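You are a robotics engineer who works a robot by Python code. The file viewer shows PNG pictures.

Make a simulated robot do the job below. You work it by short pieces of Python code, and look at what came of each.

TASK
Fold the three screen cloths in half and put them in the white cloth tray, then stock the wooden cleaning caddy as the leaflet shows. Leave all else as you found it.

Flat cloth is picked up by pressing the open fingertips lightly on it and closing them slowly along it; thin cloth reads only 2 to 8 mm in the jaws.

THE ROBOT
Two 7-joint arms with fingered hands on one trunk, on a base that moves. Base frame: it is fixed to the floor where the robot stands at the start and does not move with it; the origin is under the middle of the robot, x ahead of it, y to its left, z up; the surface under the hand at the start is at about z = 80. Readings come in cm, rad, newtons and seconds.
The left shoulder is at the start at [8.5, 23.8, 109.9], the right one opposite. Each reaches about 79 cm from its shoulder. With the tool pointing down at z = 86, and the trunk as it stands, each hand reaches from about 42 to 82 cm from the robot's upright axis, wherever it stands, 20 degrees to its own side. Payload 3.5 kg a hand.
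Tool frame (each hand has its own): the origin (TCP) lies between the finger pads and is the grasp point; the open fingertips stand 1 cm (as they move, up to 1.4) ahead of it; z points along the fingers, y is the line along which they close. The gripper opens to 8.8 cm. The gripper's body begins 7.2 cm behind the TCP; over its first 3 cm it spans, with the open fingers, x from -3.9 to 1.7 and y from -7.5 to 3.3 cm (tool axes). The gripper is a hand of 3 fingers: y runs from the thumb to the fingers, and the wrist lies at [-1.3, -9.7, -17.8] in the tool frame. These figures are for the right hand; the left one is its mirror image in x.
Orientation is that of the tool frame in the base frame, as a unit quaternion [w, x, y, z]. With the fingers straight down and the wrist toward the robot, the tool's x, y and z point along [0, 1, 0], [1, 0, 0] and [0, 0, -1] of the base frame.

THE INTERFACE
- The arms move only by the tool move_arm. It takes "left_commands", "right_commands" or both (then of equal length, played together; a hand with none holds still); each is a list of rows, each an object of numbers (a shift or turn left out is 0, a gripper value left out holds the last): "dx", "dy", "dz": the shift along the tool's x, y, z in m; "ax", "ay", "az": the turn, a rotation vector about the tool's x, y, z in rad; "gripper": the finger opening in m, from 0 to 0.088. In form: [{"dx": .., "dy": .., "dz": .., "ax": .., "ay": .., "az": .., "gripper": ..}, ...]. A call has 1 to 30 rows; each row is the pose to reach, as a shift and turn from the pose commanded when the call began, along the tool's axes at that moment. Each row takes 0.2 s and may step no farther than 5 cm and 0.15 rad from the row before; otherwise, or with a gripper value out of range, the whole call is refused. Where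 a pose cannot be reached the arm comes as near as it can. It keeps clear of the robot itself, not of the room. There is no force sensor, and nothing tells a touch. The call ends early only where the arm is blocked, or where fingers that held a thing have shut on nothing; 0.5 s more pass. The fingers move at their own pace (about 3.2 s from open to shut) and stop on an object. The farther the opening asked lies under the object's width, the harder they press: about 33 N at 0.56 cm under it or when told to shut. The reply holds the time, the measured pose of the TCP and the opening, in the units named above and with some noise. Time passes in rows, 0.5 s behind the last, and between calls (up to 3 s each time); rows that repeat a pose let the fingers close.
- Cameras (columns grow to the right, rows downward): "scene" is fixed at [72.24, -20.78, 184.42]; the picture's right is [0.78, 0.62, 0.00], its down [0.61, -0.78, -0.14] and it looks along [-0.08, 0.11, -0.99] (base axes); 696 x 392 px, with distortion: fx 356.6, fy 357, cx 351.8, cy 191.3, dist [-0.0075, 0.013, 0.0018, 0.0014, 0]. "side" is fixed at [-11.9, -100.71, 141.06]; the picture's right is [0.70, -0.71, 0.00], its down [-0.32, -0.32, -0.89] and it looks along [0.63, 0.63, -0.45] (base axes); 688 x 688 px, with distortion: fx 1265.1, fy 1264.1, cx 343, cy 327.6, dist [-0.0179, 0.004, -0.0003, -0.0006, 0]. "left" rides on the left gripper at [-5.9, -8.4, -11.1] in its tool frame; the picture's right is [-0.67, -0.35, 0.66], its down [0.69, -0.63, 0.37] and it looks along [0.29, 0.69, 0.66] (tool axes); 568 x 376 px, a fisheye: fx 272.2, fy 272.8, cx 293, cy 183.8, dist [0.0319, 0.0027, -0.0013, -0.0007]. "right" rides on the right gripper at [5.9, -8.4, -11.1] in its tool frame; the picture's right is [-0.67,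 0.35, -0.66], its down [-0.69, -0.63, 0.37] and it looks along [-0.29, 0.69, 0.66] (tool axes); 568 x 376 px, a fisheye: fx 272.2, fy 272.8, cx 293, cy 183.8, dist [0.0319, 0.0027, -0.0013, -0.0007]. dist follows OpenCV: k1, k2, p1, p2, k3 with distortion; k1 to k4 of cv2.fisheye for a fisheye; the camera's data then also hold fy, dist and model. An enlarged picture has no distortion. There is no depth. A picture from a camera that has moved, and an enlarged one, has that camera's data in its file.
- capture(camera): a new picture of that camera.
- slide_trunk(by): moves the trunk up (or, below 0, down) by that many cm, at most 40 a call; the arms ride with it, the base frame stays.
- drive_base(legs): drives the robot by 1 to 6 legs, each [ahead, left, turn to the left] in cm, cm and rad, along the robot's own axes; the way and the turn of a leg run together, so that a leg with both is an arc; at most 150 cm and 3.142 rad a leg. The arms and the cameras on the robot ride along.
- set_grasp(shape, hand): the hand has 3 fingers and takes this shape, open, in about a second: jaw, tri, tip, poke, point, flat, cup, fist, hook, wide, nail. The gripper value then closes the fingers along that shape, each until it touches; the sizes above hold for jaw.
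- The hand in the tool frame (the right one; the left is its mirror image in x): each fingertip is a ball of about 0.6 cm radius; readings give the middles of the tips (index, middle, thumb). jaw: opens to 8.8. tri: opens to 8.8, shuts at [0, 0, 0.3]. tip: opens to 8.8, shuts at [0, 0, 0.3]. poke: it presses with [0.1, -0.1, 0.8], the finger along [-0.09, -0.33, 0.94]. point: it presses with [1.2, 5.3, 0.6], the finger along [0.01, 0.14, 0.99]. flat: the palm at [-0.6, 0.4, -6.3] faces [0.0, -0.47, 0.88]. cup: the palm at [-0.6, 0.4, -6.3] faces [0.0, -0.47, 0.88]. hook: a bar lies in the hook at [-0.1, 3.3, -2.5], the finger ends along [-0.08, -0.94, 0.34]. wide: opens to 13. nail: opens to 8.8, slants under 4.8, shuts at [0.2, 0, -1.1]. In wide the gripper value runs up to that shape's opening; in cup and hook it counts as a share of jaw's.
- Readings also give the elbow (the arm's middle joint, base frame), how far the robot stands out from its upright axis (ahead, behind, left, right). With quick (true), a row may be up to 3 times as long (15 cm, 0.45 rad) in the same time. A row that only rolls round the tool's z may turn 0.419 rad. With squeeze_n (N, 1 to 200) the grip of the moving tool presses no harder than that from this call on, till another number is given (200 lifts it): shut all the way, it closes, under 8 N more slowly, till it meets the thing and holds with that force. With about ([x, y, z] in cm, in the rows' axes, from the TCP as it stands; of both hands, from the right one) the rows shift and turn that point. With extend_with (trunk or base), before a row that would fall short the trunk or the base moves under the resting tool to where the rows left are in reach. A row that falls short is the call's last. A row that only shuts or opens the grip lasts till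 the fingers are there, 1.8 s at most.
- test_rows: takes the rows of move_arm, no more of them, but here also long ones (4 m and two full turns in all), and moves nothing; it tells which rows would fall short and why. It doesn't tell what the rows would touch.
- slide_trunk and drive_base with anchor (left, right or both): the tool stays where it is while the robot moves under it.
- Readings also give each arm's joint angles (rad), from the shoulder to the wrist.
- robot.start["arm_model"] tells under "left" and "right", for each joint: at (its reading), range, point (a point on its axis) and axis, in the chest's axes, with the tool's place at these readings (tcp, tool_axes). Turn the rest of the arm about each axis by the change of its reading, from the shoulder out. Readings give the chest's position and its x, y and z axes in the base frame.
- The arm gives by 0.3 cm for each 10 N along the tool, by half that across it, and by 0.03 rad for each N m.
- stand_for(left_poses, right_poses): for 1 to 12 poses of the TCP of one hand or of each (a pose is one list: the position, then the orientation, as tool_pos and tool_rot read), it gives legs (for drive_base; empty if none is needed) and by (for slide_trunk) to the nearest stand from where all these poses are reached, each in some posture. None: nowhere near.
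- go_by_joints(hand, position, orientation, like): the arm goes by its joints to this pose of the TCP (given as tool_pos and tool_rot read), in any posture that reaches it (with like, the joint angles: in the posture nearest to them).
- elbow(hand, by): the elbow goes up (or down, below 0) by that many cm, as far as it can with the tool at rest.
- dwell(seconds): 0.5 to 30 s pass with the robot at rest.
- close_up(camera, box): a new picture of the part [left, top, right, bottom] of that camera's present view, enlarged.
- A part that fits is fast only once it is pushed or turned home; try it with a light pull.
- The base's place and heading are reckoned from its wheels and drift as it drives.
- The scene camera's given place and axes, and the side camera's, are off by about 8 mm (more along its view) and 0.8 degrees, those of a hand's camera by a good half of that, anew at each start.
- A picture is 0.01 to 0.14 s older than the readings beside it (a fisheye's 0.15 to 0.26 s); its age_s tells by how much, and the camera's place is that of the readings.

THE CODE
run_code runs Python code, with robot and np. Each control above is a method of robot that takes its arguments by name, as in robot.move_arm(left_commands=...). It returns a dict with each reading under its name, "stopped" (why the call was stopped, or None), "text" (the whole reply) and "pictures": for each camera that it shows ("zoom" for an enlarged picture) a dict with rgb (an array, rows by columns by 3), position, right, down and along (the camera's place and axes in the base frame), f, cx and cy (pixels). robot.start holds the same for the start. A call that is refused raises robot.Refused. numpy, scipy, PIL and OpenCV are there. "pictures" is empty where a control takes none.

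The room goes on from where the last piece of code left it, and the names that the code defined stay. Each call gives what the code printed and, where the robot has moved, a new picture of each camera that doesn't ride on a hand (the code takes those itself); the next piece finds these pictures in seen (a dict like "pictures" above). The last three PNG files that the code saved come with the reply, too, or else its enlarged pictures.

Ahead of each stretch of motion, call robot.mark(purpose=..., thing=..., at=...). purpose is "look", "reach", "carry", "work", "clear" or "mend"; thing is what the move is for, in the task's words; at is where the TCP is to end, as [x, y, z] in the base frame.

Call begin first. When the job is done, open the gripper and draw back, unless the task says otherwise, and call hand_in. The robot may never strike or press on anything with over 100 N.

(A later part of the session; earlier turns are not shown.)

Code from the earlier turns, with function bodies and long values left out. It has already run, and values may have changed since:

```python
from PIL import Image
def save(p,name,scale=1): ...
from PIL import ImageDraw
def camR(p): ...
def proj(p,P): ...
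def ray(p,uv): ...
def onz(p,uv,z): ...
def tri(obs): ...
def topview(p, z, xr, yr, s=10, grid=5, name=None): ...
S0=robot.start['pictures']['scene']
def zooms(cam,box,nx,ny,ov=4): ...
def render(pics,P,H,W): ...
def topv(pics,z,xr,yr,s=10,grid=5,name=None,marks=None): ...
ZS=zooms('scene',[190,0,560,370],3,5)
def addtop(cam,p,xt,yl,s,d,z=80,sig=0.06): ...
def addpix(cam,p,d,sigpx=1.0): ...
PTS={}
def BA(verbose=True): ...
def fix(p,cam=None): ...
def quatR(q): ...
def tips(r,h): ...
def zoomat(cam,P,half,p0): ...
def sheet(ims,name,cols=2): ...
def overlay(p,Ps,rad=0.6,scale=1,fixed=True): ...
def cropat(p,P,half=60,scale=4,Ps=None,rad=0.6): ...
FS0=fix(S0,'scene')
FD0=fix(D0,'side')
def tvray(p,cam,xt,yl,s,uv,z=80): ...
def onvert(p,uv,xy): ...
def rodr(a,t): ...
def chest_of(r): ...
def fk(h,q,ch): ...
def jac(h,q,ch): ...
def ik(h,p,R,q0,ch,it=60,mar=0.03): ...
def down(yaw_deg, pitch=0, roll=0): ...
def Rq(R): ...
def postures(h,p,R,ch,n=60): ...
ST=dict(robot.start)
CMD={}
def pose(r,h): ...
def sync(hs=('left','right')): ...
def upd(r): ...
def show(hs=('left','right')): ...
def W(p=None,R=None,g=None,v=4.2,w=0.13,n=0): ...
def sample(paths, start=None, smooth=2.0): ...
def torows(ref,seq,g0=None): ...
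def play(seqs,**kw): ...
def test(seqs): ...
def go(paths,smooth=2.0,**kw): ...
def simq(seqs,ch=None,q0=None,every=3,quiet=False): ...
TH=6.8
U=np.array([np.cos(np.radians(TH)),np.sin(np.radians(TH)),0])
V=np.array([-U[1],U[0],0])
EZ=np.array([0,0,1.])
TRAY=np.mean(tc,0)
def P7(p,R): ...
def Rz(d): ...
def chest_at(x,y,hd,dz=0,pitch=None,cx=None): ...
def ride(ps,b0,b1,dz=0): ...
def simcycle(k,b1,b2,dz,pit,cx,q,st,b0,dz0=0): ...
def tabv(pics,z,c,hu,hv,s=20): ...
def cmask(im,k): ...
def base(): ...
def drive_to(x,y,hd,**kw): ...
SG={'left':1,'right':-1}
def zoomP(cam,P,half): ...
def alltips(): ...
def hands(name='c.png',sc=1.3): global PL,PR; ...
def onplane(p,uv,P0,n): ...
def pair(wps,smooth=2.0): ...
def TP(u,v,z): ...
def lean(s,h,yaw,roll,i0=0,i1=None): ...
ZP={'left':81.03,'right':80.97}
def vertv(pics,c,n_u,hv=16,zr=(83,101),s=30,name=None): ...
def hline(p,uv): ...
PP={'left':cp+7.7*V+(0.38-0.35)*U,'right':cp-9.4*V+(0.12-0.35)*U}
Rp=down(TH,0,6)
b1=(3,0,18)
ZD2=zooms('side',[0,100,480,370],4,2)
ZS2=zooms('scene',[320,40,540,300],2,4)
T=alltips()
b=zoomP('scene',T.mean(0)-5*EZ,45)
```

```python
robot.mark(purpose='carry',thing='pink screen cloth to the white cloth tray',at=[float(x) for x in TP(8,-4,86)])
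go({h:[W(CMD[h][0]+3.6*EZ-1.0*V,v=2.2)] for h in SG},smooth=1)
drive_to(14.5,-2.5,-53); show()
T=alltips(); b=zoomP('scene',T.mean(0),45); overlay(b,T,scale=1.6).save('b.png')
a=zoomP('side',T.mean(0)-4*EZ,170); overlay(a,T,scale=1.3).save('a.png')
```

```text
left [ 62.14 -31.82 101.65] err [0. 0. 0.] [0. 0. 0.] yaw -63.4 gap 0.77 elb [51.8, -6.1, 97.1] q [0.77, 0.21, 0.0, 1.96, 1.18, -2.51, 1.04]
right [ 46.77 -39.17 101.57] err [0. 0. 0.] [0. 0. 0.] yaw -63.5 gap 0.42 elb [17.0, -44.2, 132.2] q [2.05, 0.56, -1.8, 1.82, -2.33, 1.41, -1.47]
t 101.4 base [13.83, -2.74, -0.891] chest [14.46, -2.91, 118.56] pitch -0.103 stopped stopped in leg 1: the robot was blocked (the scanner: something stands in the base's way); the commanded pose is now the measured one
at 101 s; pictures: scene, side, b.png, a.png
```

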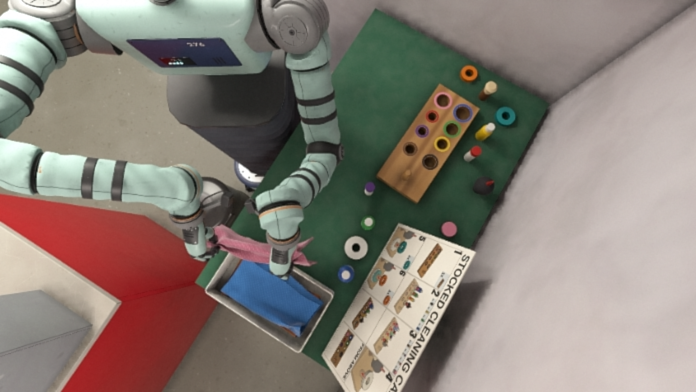

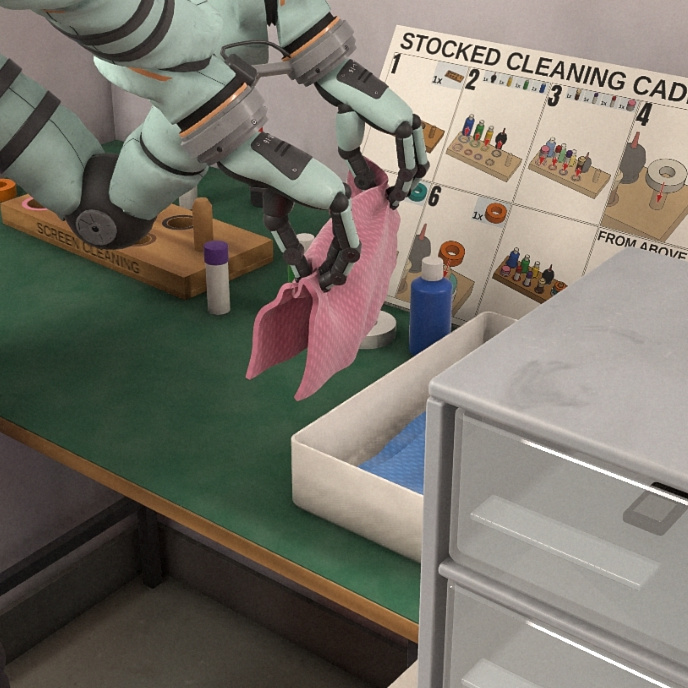

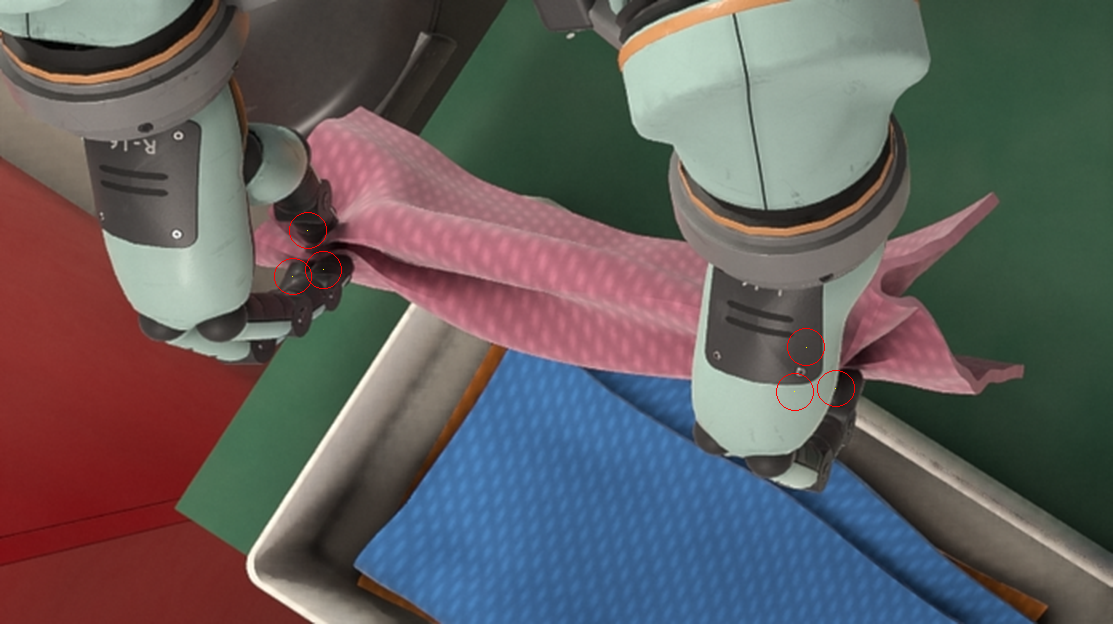

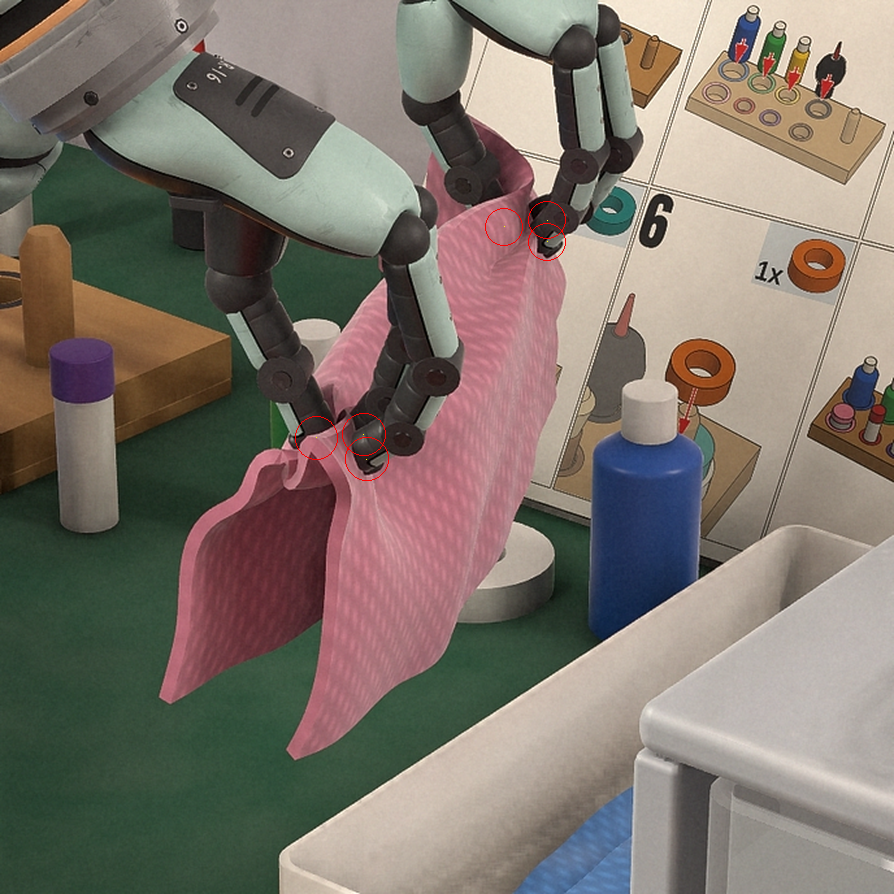

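```python
Rt6=down(TH-90,0,6)
wps=[W(TP(-5.5,13,96.5),Rt6,v=3.0),W(TP(-4.8,12,93.3),v=2),W(TP(-1.8,4,91),v=2),W(TP(-0.7,0,87.4),v=2),W(TP(-0.6,-4.0,86.0),v=1.3)]
s=pair(wps); s=lean(s,'right',5,0,2,14)
t=test(s); print(len(s['left']),t[:200]); simq(s,every=6)
if t.startswith('every'):
    play(s); show()
b=zoomP('scene',TP(0,0,86),48); save(b,'b.png',1.6)
hands()
```

```text
17 every row is in reach
left fingertips at the last pose, as now bent (base frame): [[70.2, -47.8, 85.8], [71.5, -47.3, 86.0], [70.0, -46.3, 86.1]]
right fingertips at the last pose, as now bent (base f
left 0 [ 62. -32. 101.] elb [52. -5. 97.] q [ 0.76  0.24 -0.    1.94  1.18 -2.44  0.97] mar 0.42 
left 6 [ 66. -34.  93.] elb [53. -2. 96.] q [ 0.67  0.3  -0.    1.67  1.08 -1.89  0.3 ] mar 0.70 
left 12 [ 70. -43.  87.] elb [ 54.  -9. 101.] q [ 0.93  0.26 -0.07  1.03  0.88 -1.4  -0.01] mar 0.66 
left 16 [ 70. -47.  86.] elb [ 54. -12. 105.] q [ 1.09  0.23 -0.09  0.68  0.84 -1.17 -0.15] mar 0.63 
right 0 [ 47. -38. 101.] elb [ 18. -44. 132.] q [ 2.05  0.52 -1.8   1.8  -2.33  1.43 -1.43] mar 0.53 
right 6 [ 49. -36.  92.] elb [ 24. -40. 125.] q [ 1.93  0.23 -1.87  1.56 -2.38  1.57 -1.19] mar 0.48 
right 12 [ 53. -45.  87.] elb [ 24. -41. 119.] q [ 1.73  0.2  -1.9   1.17 -2.37  1.32 -1.42] mar 0.49 
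right 16 [ 53. -48.  86.] elb [ 23. -41. 117.] q [ 1.67  0.19 -1.89  1.01 -2.34  1.24 -1.51] mar 0.52 
left [ 70.48 -46.61  86.09] err [ 0.08 -0.01  0.03] [-0.  -0.   0.1] yaw -83.0 gap 0.74 elb [53.9, -11.9, 104.4] q [1.07, 0.24, -0.11, 0.74, 0.85, -1.2, -0.12]
right [ 53.51 -48.33  85.92] err [ 0.06 -0.02 -0.02] [-0.  -0.  -0.1] yaw -78.4 gap 0.42 elb [23.3, -41.1, 118.1] q [1.69, 0.2, -1.92, 1.04, -2.33, 1.23, -1.48]
t 105.4 base [13.83, -2.74, -0.891] chest [14.54, -2.96, 118.56] pitch -0.1037 stopped None
at 105 s; pictures: scene, side, b.png, c.png
```

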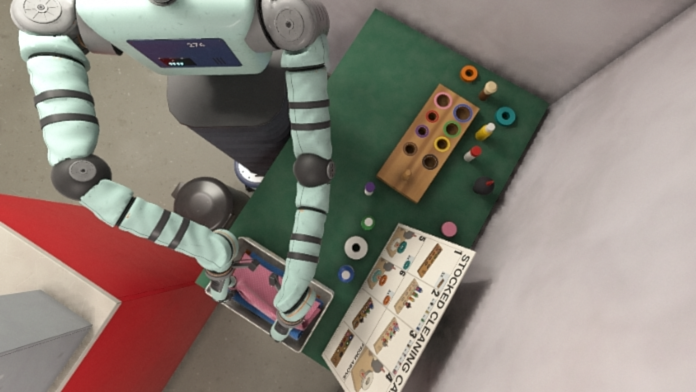

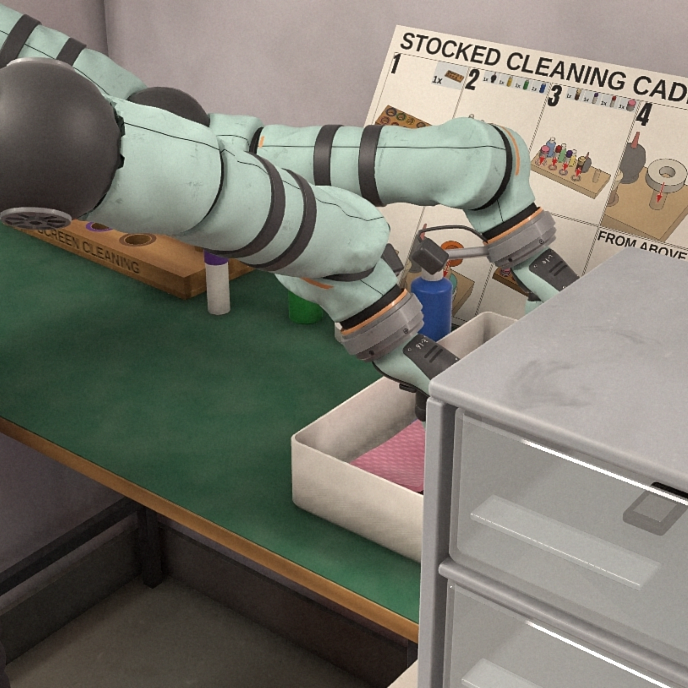

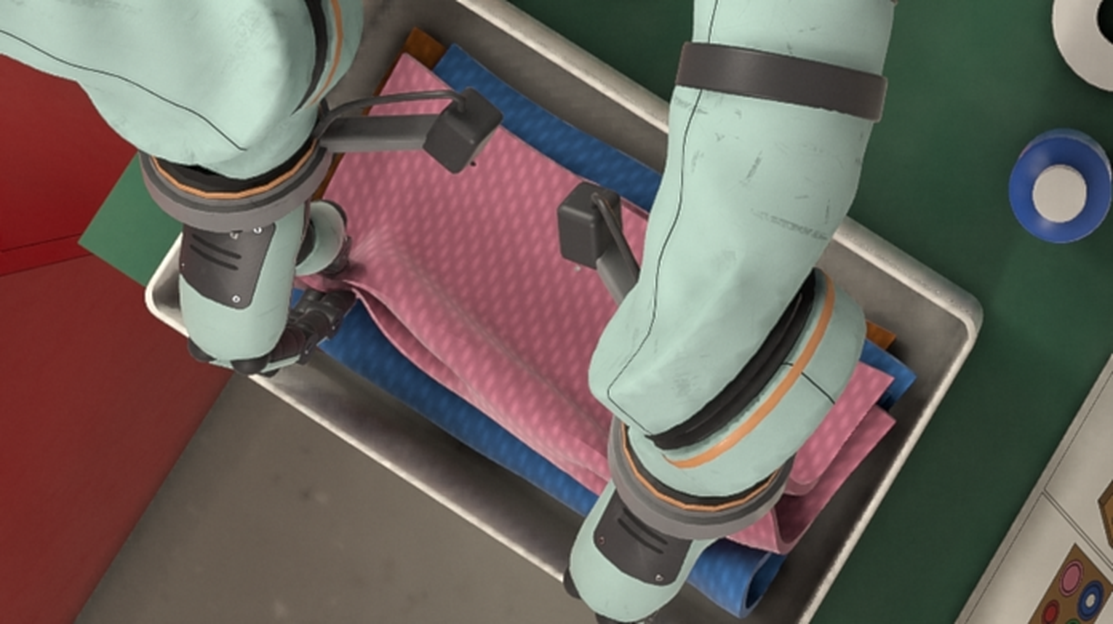

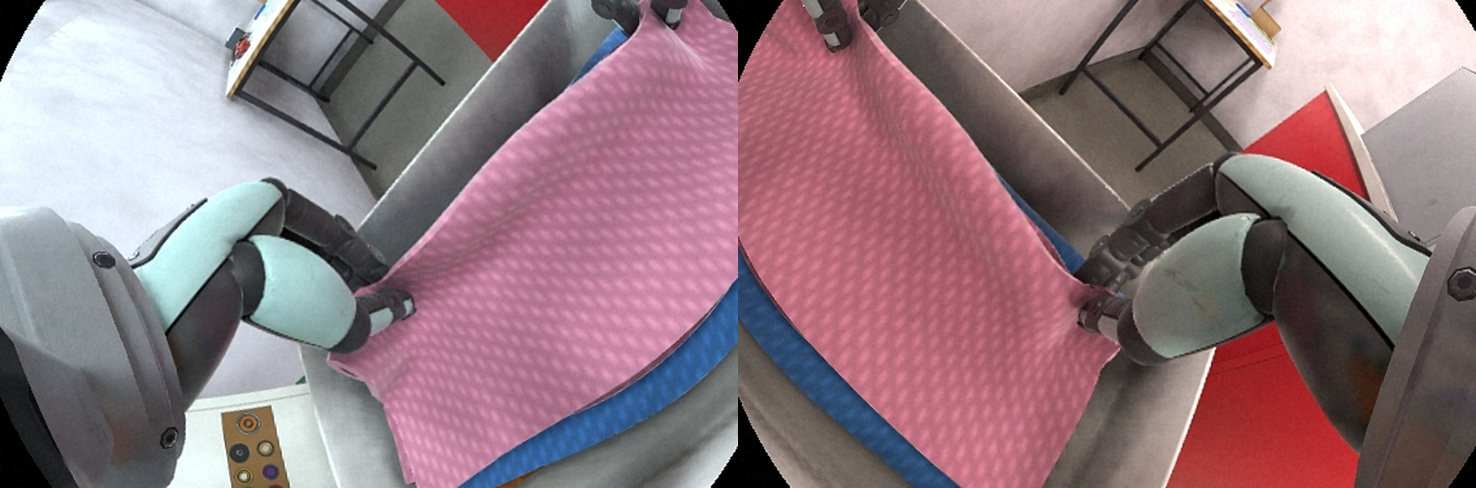

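```python
robot.mark(purpose='clear',thing='pink screen cloth',at=[float(x) for x in TP(6,2,97)])
p0={h:CMD[h][0]-0.6*EZ for h in SG}
go({h:[W(p0[h],g=1.4,n=1.5),W(p0[h]+0.2*EZ,g=3.3,n=4),W(p0[h]+4.5*EZ-0.8*V,g=4,v=1.3),W(p0[h]+12*EZ+3*V-2*U,g=5.2,v=3.5)] for h in SG},smooth=1.2); show()
b=zoomP('scene',TP(0,0,86),48); save(b,'b.png',1.6)
a=robot.close_up(camera='left',box=[310,70,568,376])['pictures']['zoom']; b=robot.close_up(camera='right',box=[0,70,270,376])['pictures']['zoom']
sheet([Image.fromarray(x['rgb']).resize((800,800),Image.LANCZOS) for x in (a,b)],'a.png')
```

```text
left [ 68.13 -43.78  97.51] err [0.07 0.07 0.05] [-0.  -0.   0.1] yaw -83.0 gap 5.18 elb [54.7, -10.5, 103.5] q [1.02, 0.26, -0.03, 1.23, 0.98, -1.74, 0.23]
right [ 51.1  -45.59  97.35] err [-0.01 -0.02  0.01] [-0.  -0.2 -0.1] yaw -78.4 gap 5.25 elb [20.6, -43.0, 127.6] q [1.94, 0.4, -1.85, 1.42, -2.28, 1.42, -1.48]
t 110.3 base [13.83, -2.74, -0.891] chest [14.51, -2.95, 118.6] pitch -0.1032 stopped None
at 110 s; pictures: scene, side, b.png, a.png
```

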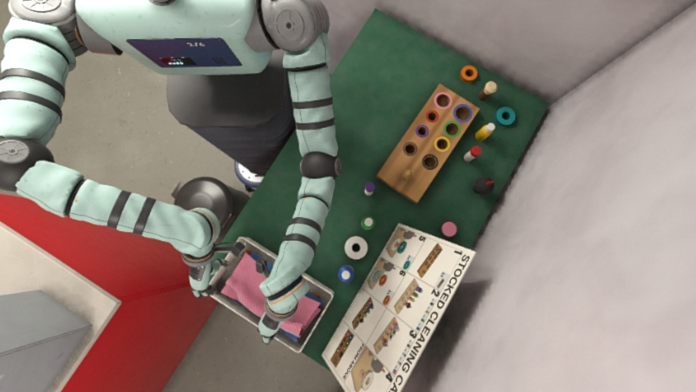

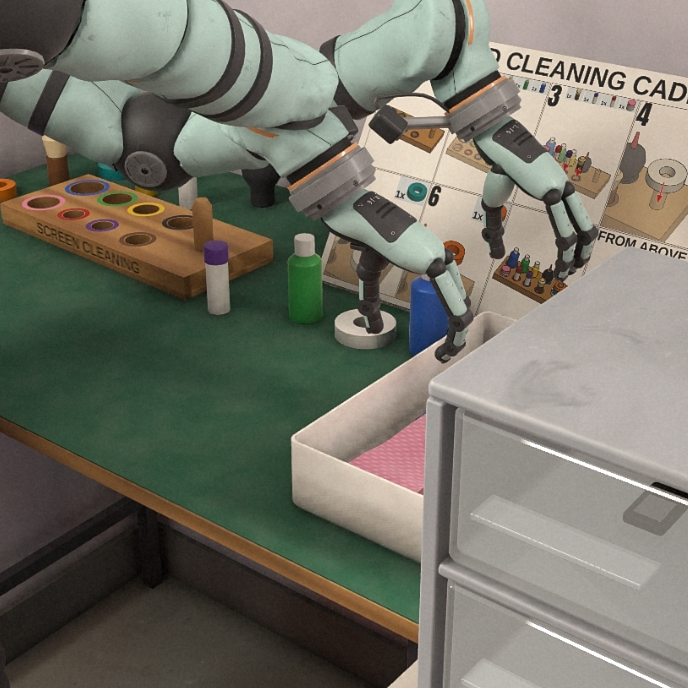

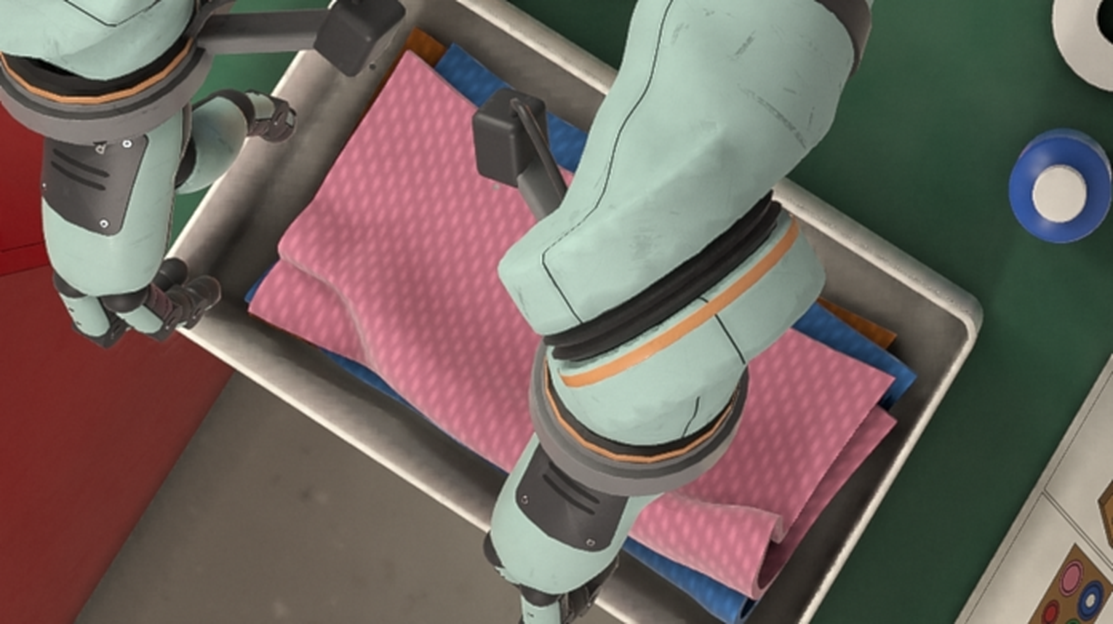

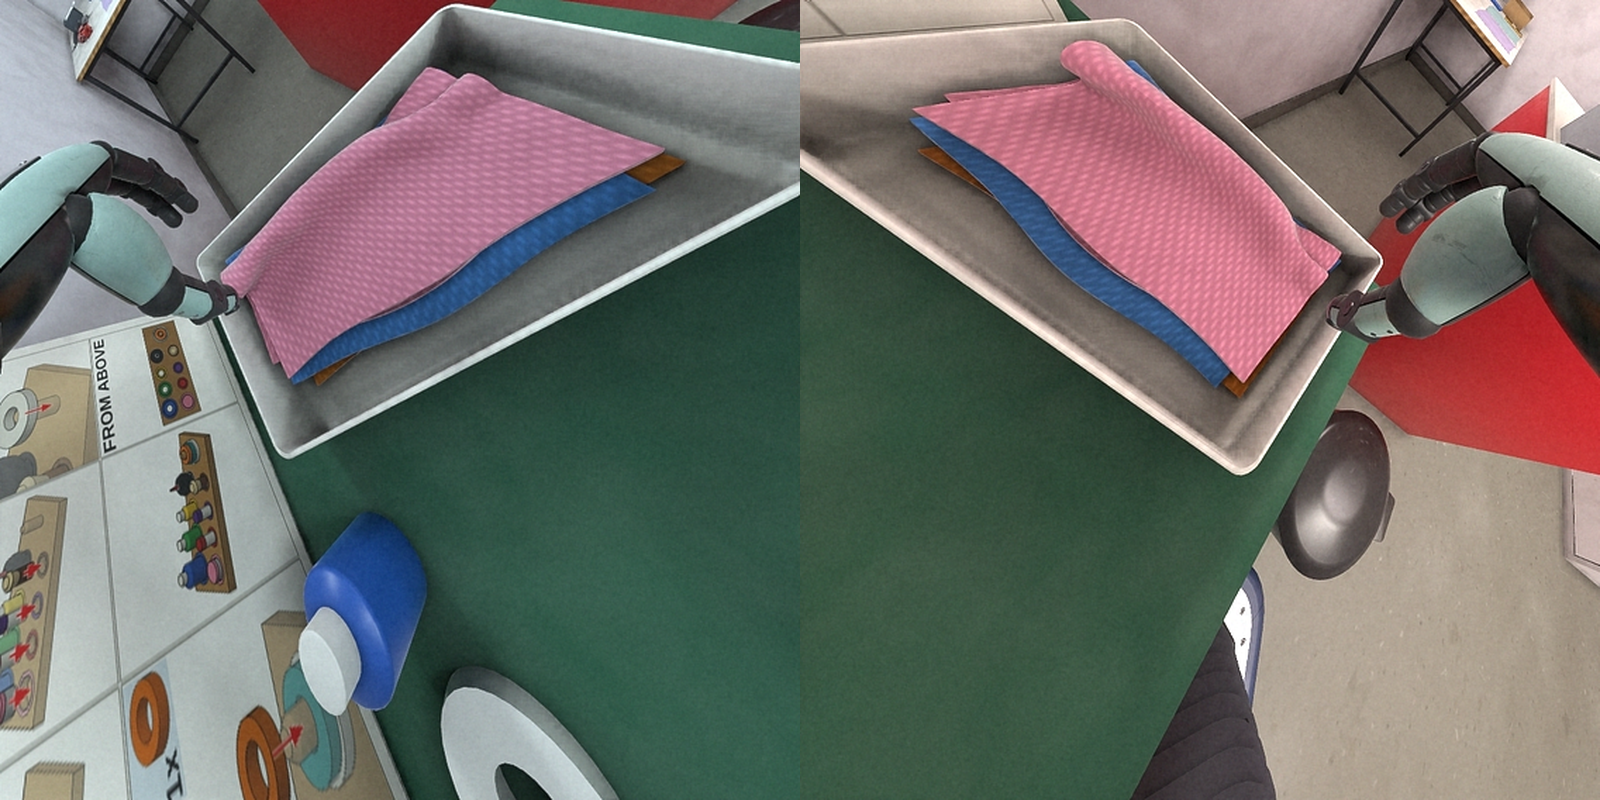

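```python
a=robot.close_up(camera='left',box=[325,225,415,315])['pictures']['zoom']; b=robot.close_up(camera='right',box=[30,70,130,170])['pictures']['zoom']
a2=robot.close_up(camera='left',box=[420,75,530,185])['pictures']['zoom']; b2=robot.close_up(camera='right',box=[155,175,265,285])['pictures']['zoom']
sheet([Image.fromarray(x['rgb']) for x in (a,b,a2,b2)],'a.png')
z=zoomP('scene',TP(-9,-2,84),17); z2=zoomP('scene',TP(10,-2,84),17); sheet([Image.fromarray(x['rgb']) for x in (z,z2)],'b.png')
```

```text
at 110 s; pictures: a.png, b.png
```

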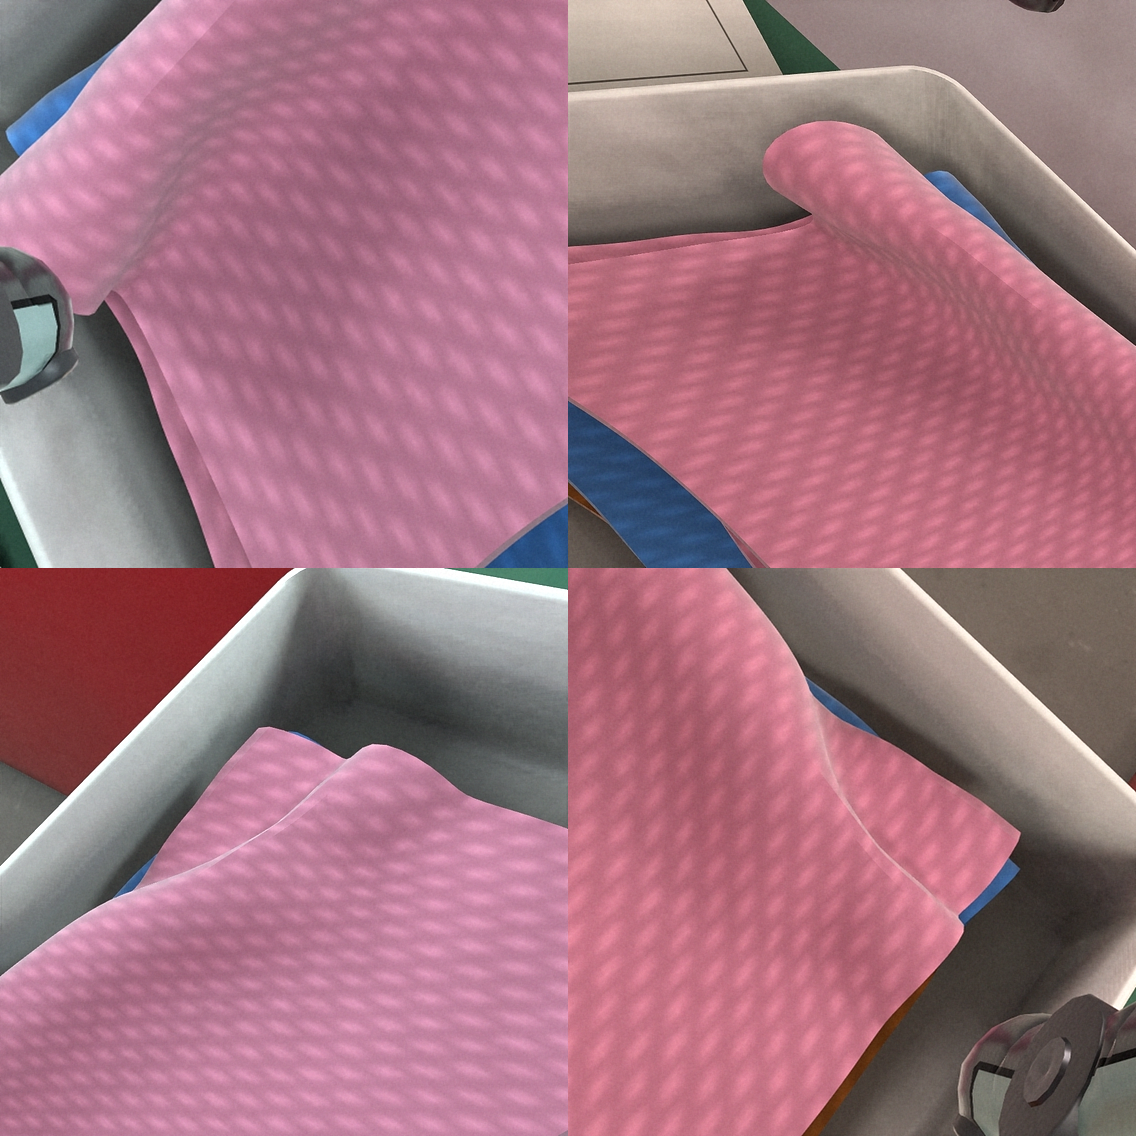

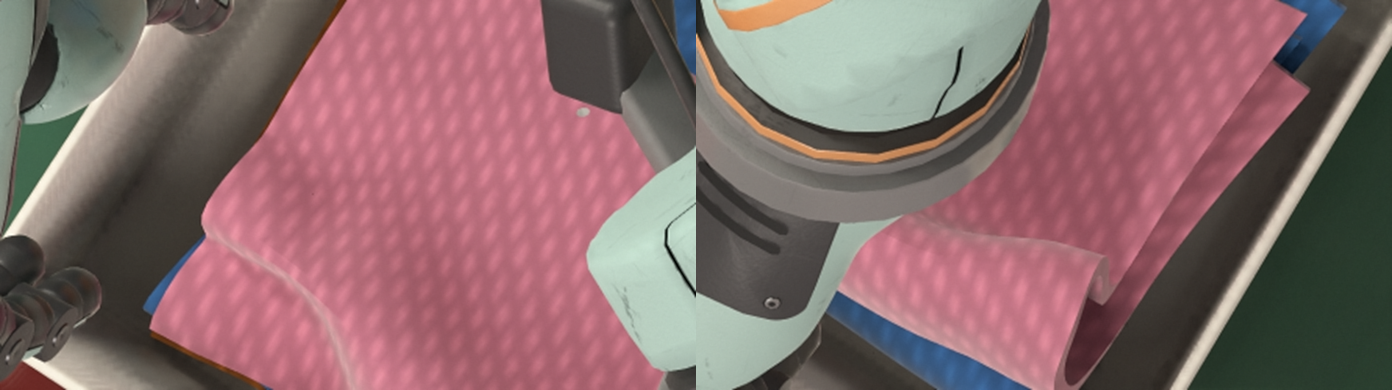

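```python
for p,cam in ((a,'left'),(a2,'left'),(b,'right'),(b2,'right')): p['cam']=cam
def tp(X): return np.array([(X-TRAY)@U,(X-TRAY)@V,X[2]]).round(2)
for n,o in dict(overhang=[(fix(b),(765-568,165)),(fix(z2),(1105-696,258))],neartuck=[(fix(a2),(372,745-568)),(fix(b2),(962-568,928-568)),(fix(z),(203,218))],
   nearfold=[(fix(a2),(263,728-568)),(fix(b2),(1020-568,833-568)),(fix(z),(150,322))],bluefar=[(fix(a),(8,132)),(fix(b),(942-568,172))]).items():
    X,e=tri(o); print(n,tp(X),np.round(e,2))
print('loop top',[tp(onplane(fix(b),uv,TP(12.3,0,0),U)) for uv in [(197,165),(215,135),(260,122),(310,135),(245,213)]])
```

```text
overhang [11.78 -2.17 86.91] [0.38 0.38]
neartuck [-11.4   -3.77  86.43] [0.04 0.19 0.19]
nearfold [-11.24  -6.51  85.87] [0.03 0.19 0.17]
bluefar [11.58 -6.76 85.82] [0.08 0.08]
loop top [array([12.3 , -2.82, 86.34]), array([12.3 , -3.38, 87.23]), array([12.3 , -4.43, 87.45]), array([12.3 , -5.57, 86.77]), array([12.3 , -3.58, 84.32])]
at 110 s; pictures: none, as the robot has not moved
```

```python
FD2=[fix(p) for p in ZD2]; FS2=[fix(p) for p in ZS2]
def sidev(pics,c,hw=4,zr=(79,92),s=45,grid=True,o=None):
    o=pics[0]['position'] if o is None else o; d=np.r_[np.array(c[:2])-o[:2],0]; d/=np.linalg.norm(d); rt=np.array([d[1],-d[0],0])
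    H=int((zr[1]-zr[0])*s); Wd=int(2*hw*s); rr,zz_=np.meshgrid(-hw+np.arange(Wd)/s,zr[1]-np.arange(H)/s)
    P=np.array([c[0],c[1],0])+rr.reshape(-1,1)*rt+zz_.reshape(-1,1)*EZ
    im=Image.fromarray(render(pics,P,H,Wd)); dr=ImageDraw.Draw(im,'RGBA')
    if grid:
        for z in range(int(zr[0]),int(zr[1])+1): dr.line([(0,(zr[1]-z)*s),(Wd,(zr[1]-z)*s)],fill=(255,255,255,45)); dr.text((2,(zr[1]-z)*s),str(z),fill=(255,255,0))
        for x in range(-int(hw),int(hw)+1): dr.line([((x+hw)*s,0),((x+hw)*s,H)],fill=(255,255,255,45) if x else (255,0,0,120))
    return im
def scA(uv): return tvray(S0,'scene',100,52,20,uv)
est={'yellow':[(FS0,scA((398,318))),(FD0,(142,133))],'brush':[(FS0,scA((183,464))),(FD0,(54,132))],'blower':[(FS0,scA((668,116))),(FD0,(260,121))]}
OBJ={k:PTS[k].copy() for k in ['blue','green','purple','red','jar','teal','white']}
for k,o in est.items(): X,e=tri(o); OBJ[k]=X; print(k,X.round(2),np.round(e,2))
OBJ['orange']=onz(FS0,scA((199,623)),81.9); print(OBJ['orange'])
sheet([sidev(FD2,OBJ[k],3.5) for k in ['blue','green','yellow','blower','purple','red','brush','jar']],'a.png',4)
sheet([sidev(FD2,c,4,(79,90)) for c in [OBJ['white'],OBJ['teal'],OBJ['orange'],PTS['peg']]],'b.png',4)
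topv(FS2,83.0,[61,80],[-1,36],s=40,name='c.png',grid=0,marks=[(*PTS[k][:2],r) for k,r in dict(hblue=2.25,hgreen=1.9,hyellow=1.6,hblack=1.65,hpink=2.0,hred=1.28,hpurple=1.28,hbrown=1.5).items()])
```

```text
yellow [81.78 29.19 88.66] [0.01 0.01]
brush [75.18 39.64 87.96] [0.02 0.02]
blower [90.36 15.67 91.33] [0.02 0.02]
[67.60918381 42.73286318 81.9       ]
at 110 s; pictures: a.png, b.png, c.png
```

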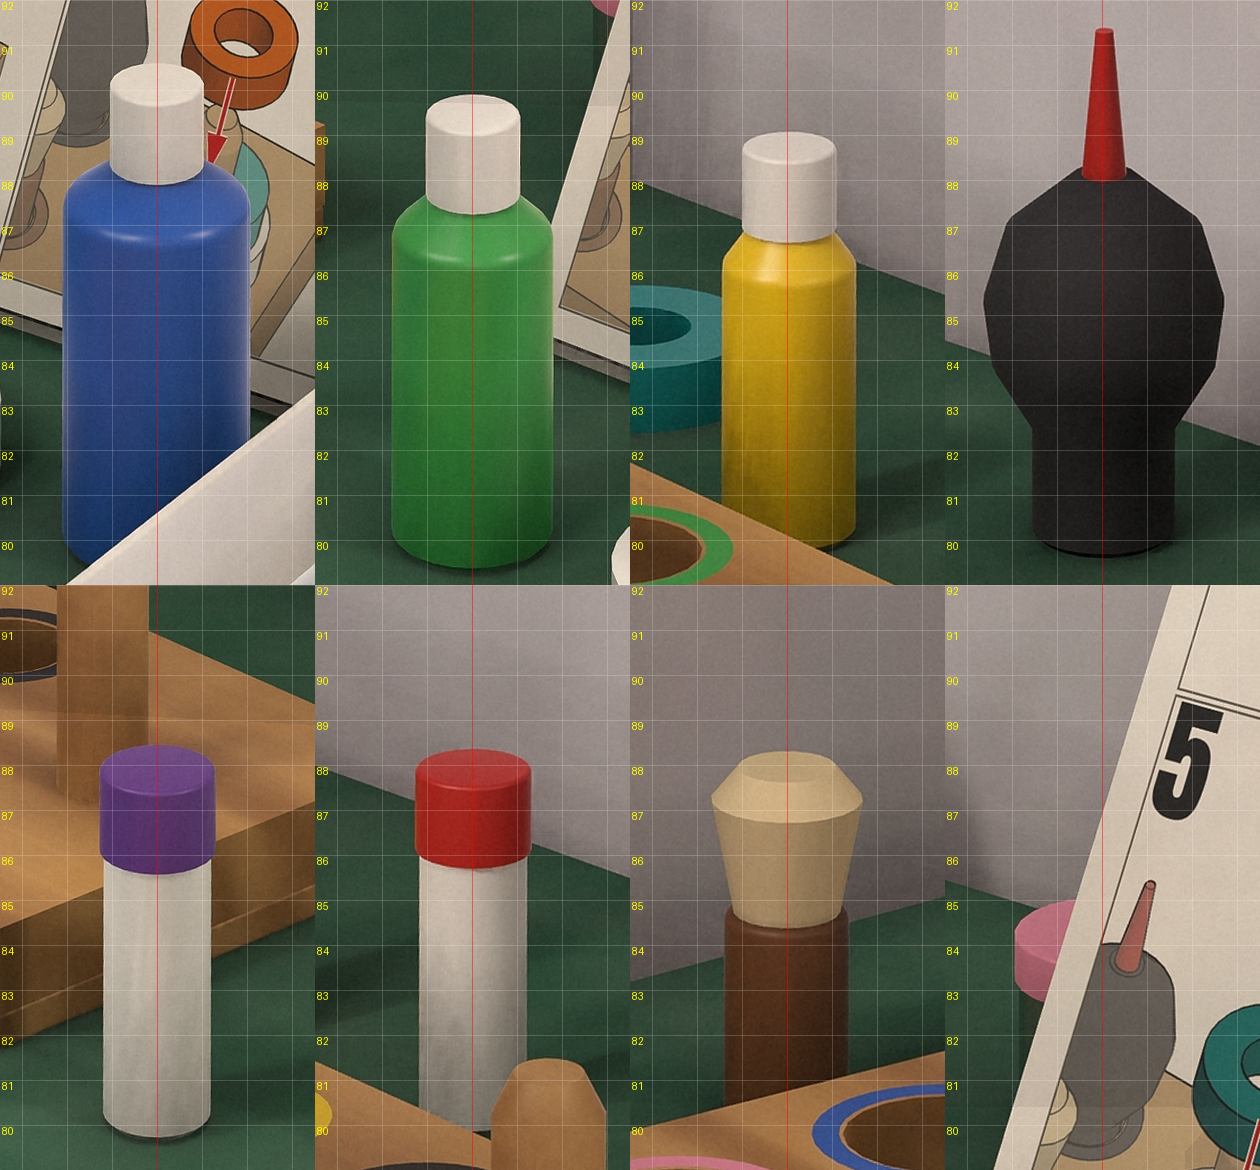

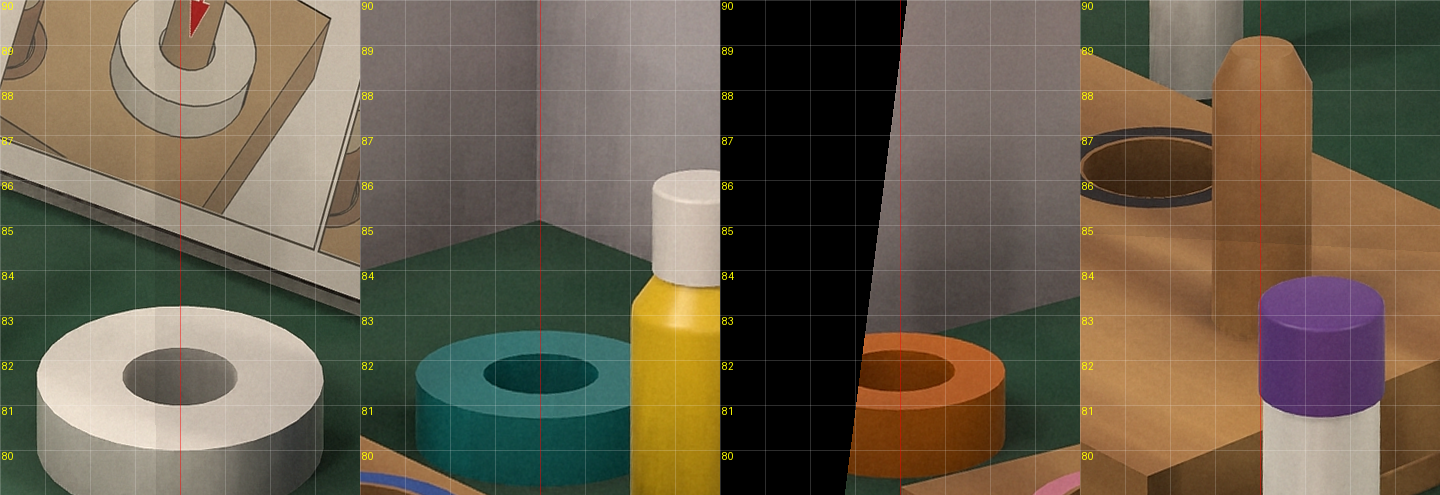

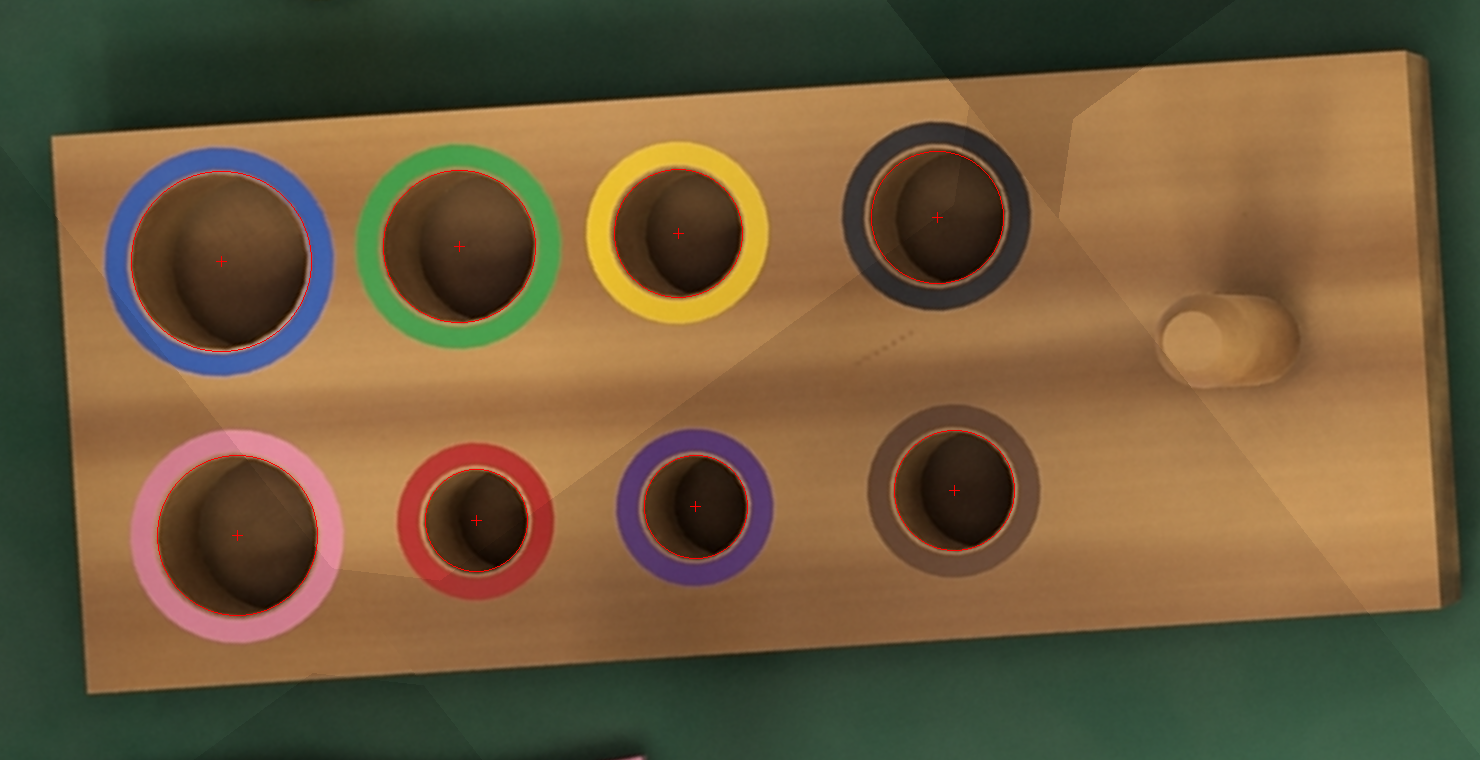

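```python
zt=robot.close_up(camera='scene',box=[130,30,350,200])['pictures']['zoom']; zt['cam']='scene'; save(zt,'a.png',2)
Image.fromarray(render([fix(p) for p in ZS],*(lambda H,Wd:(np.array([[70-i/12,30-j/12,80] for i in range(H) for j in range(Wd)]),H,Wd))(900,720))).save('b.png')
print(base(),ST['stands out'])
zr=robot.close_up(camera='right',box=[150,250,400,376])['pictures']['zoom']; save(zr,'c.png',1.5)
```

```text
[ 13.83        -2.74       -51.05053955] [72.0, 25.0, 33.0, 30.0]
at 110 s; pictures: a.png, b.png, c.png
```

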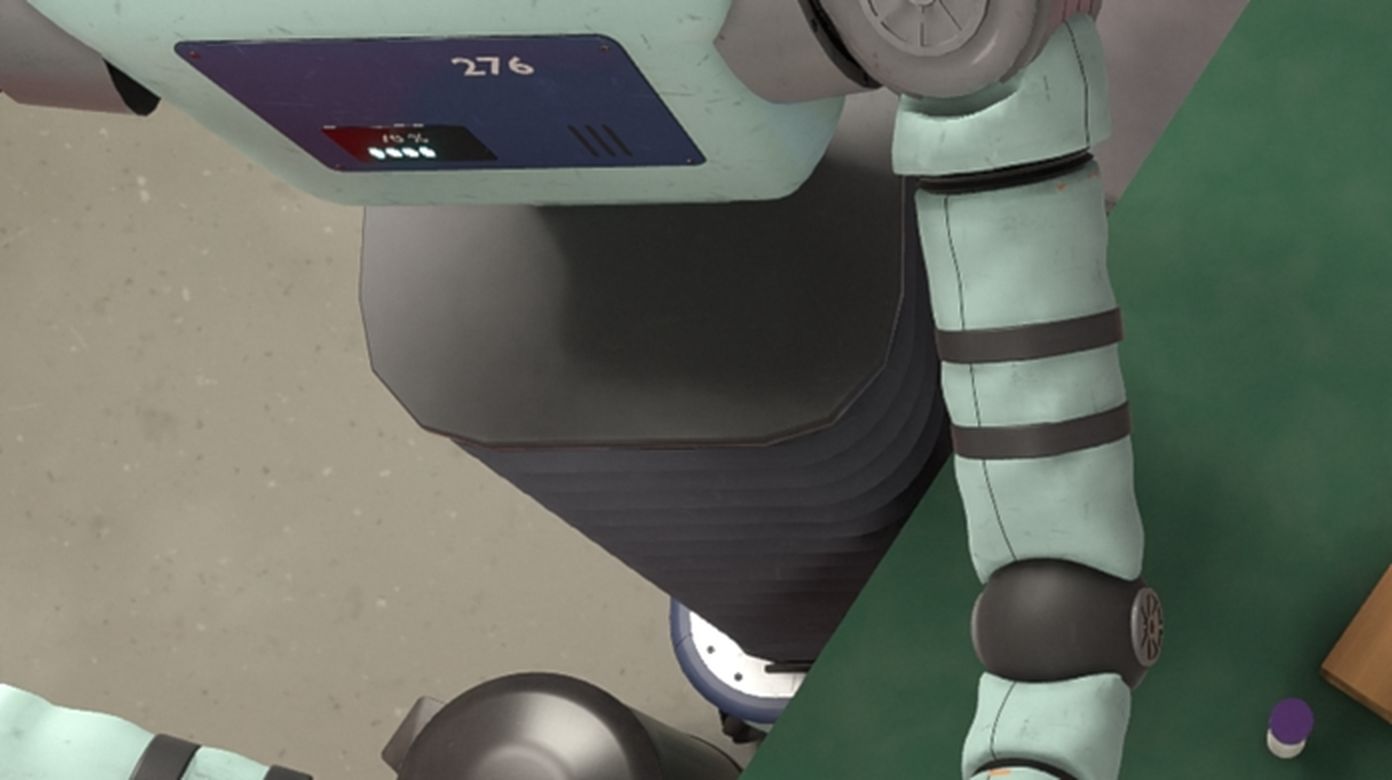

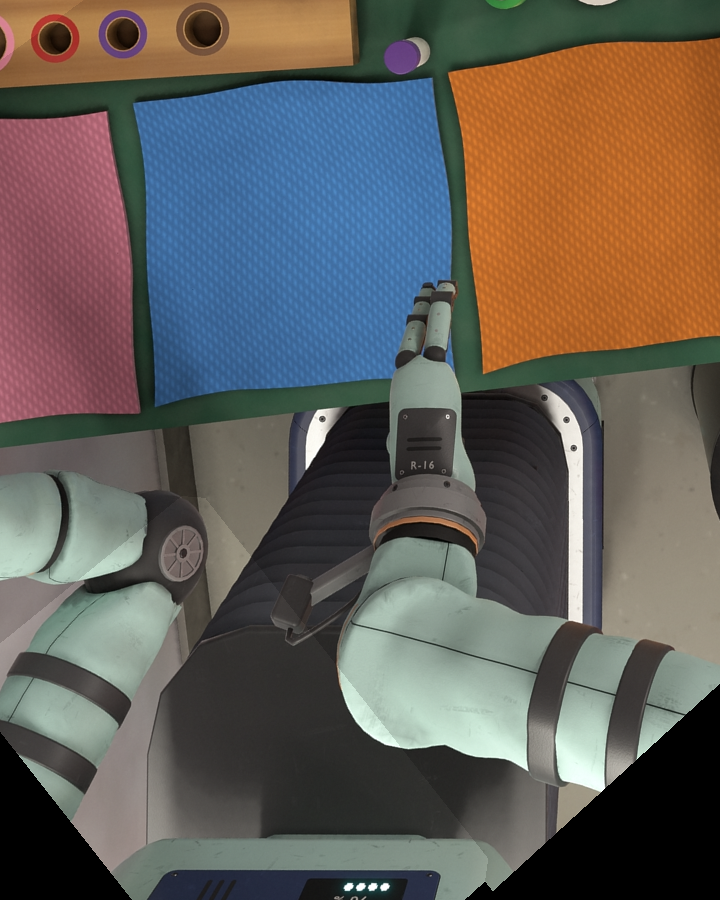

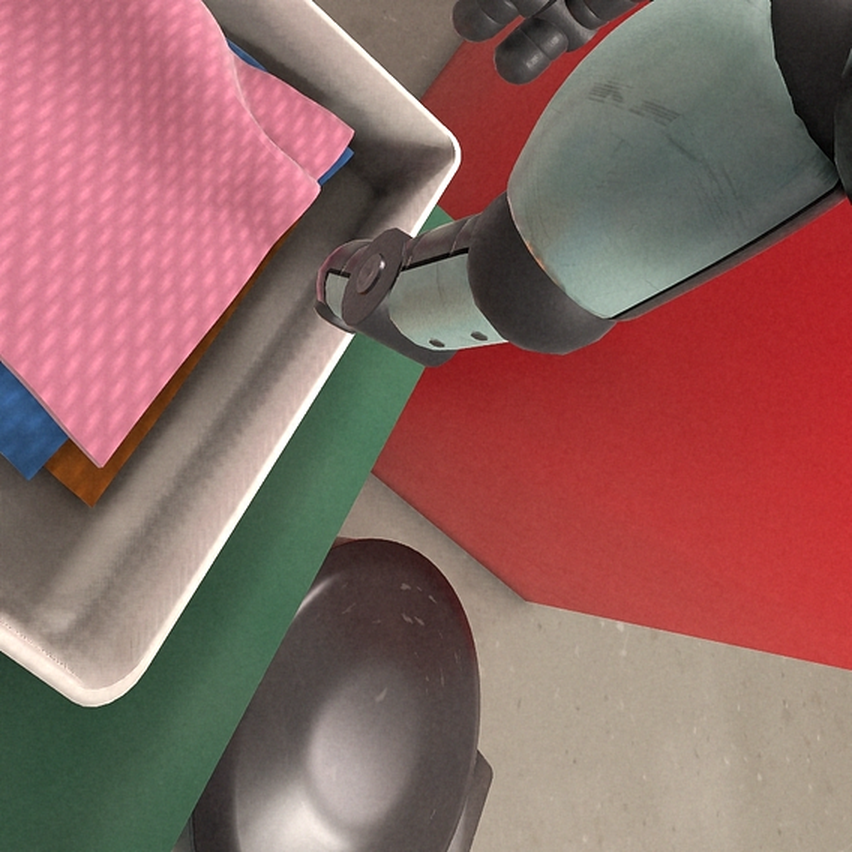

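```python
fz=fix(zt); bb=base()
def loc(X): return Rz(-bb[2])@(X-np.array([bb[0],bb[1],0]))
for pa,pb in [((487,445),(768,443)),((420,427),(832,421)),((372,368),(884,362)),((360,297),(902,293))]:
    zs=np.arange(50,110,0.25); e=[abs(loc(onz(fz,np.array(pa)/2,z))[1]+loc(onz(fz,np.array(pb)/2,z))[1]) for z in zs]; z=zs[np.argmin(e)]
    print(z,loc(onz(fz,np.array(pa)/2,z)).round(1),loc(onz(fz,np.array(pb)/2,z)).round(1))
for uv in [(1110,215),(950,455),(760,745)]: print('edge U',onz(fz,np.array(uv)/2,80.3)@U)
```

```text
90.75 [17.5 -8.3 90.8] [17.6  8.4 90.8]
91.0 [ 16.4 -12.2  91. ] [16.4 12.2 91. ]
91.0 [ 12.7 -15.3  91. ] [12.8 15.2 91. ]
91.0 [  8.2 -16.3  91. ] [ 8.4 16.2 91. ]
edge U 36.265707304939774
edge U 36.15348628920608
edge U 36.20720627384311
at 110 s; pictures: none, as the robot has not moved
```

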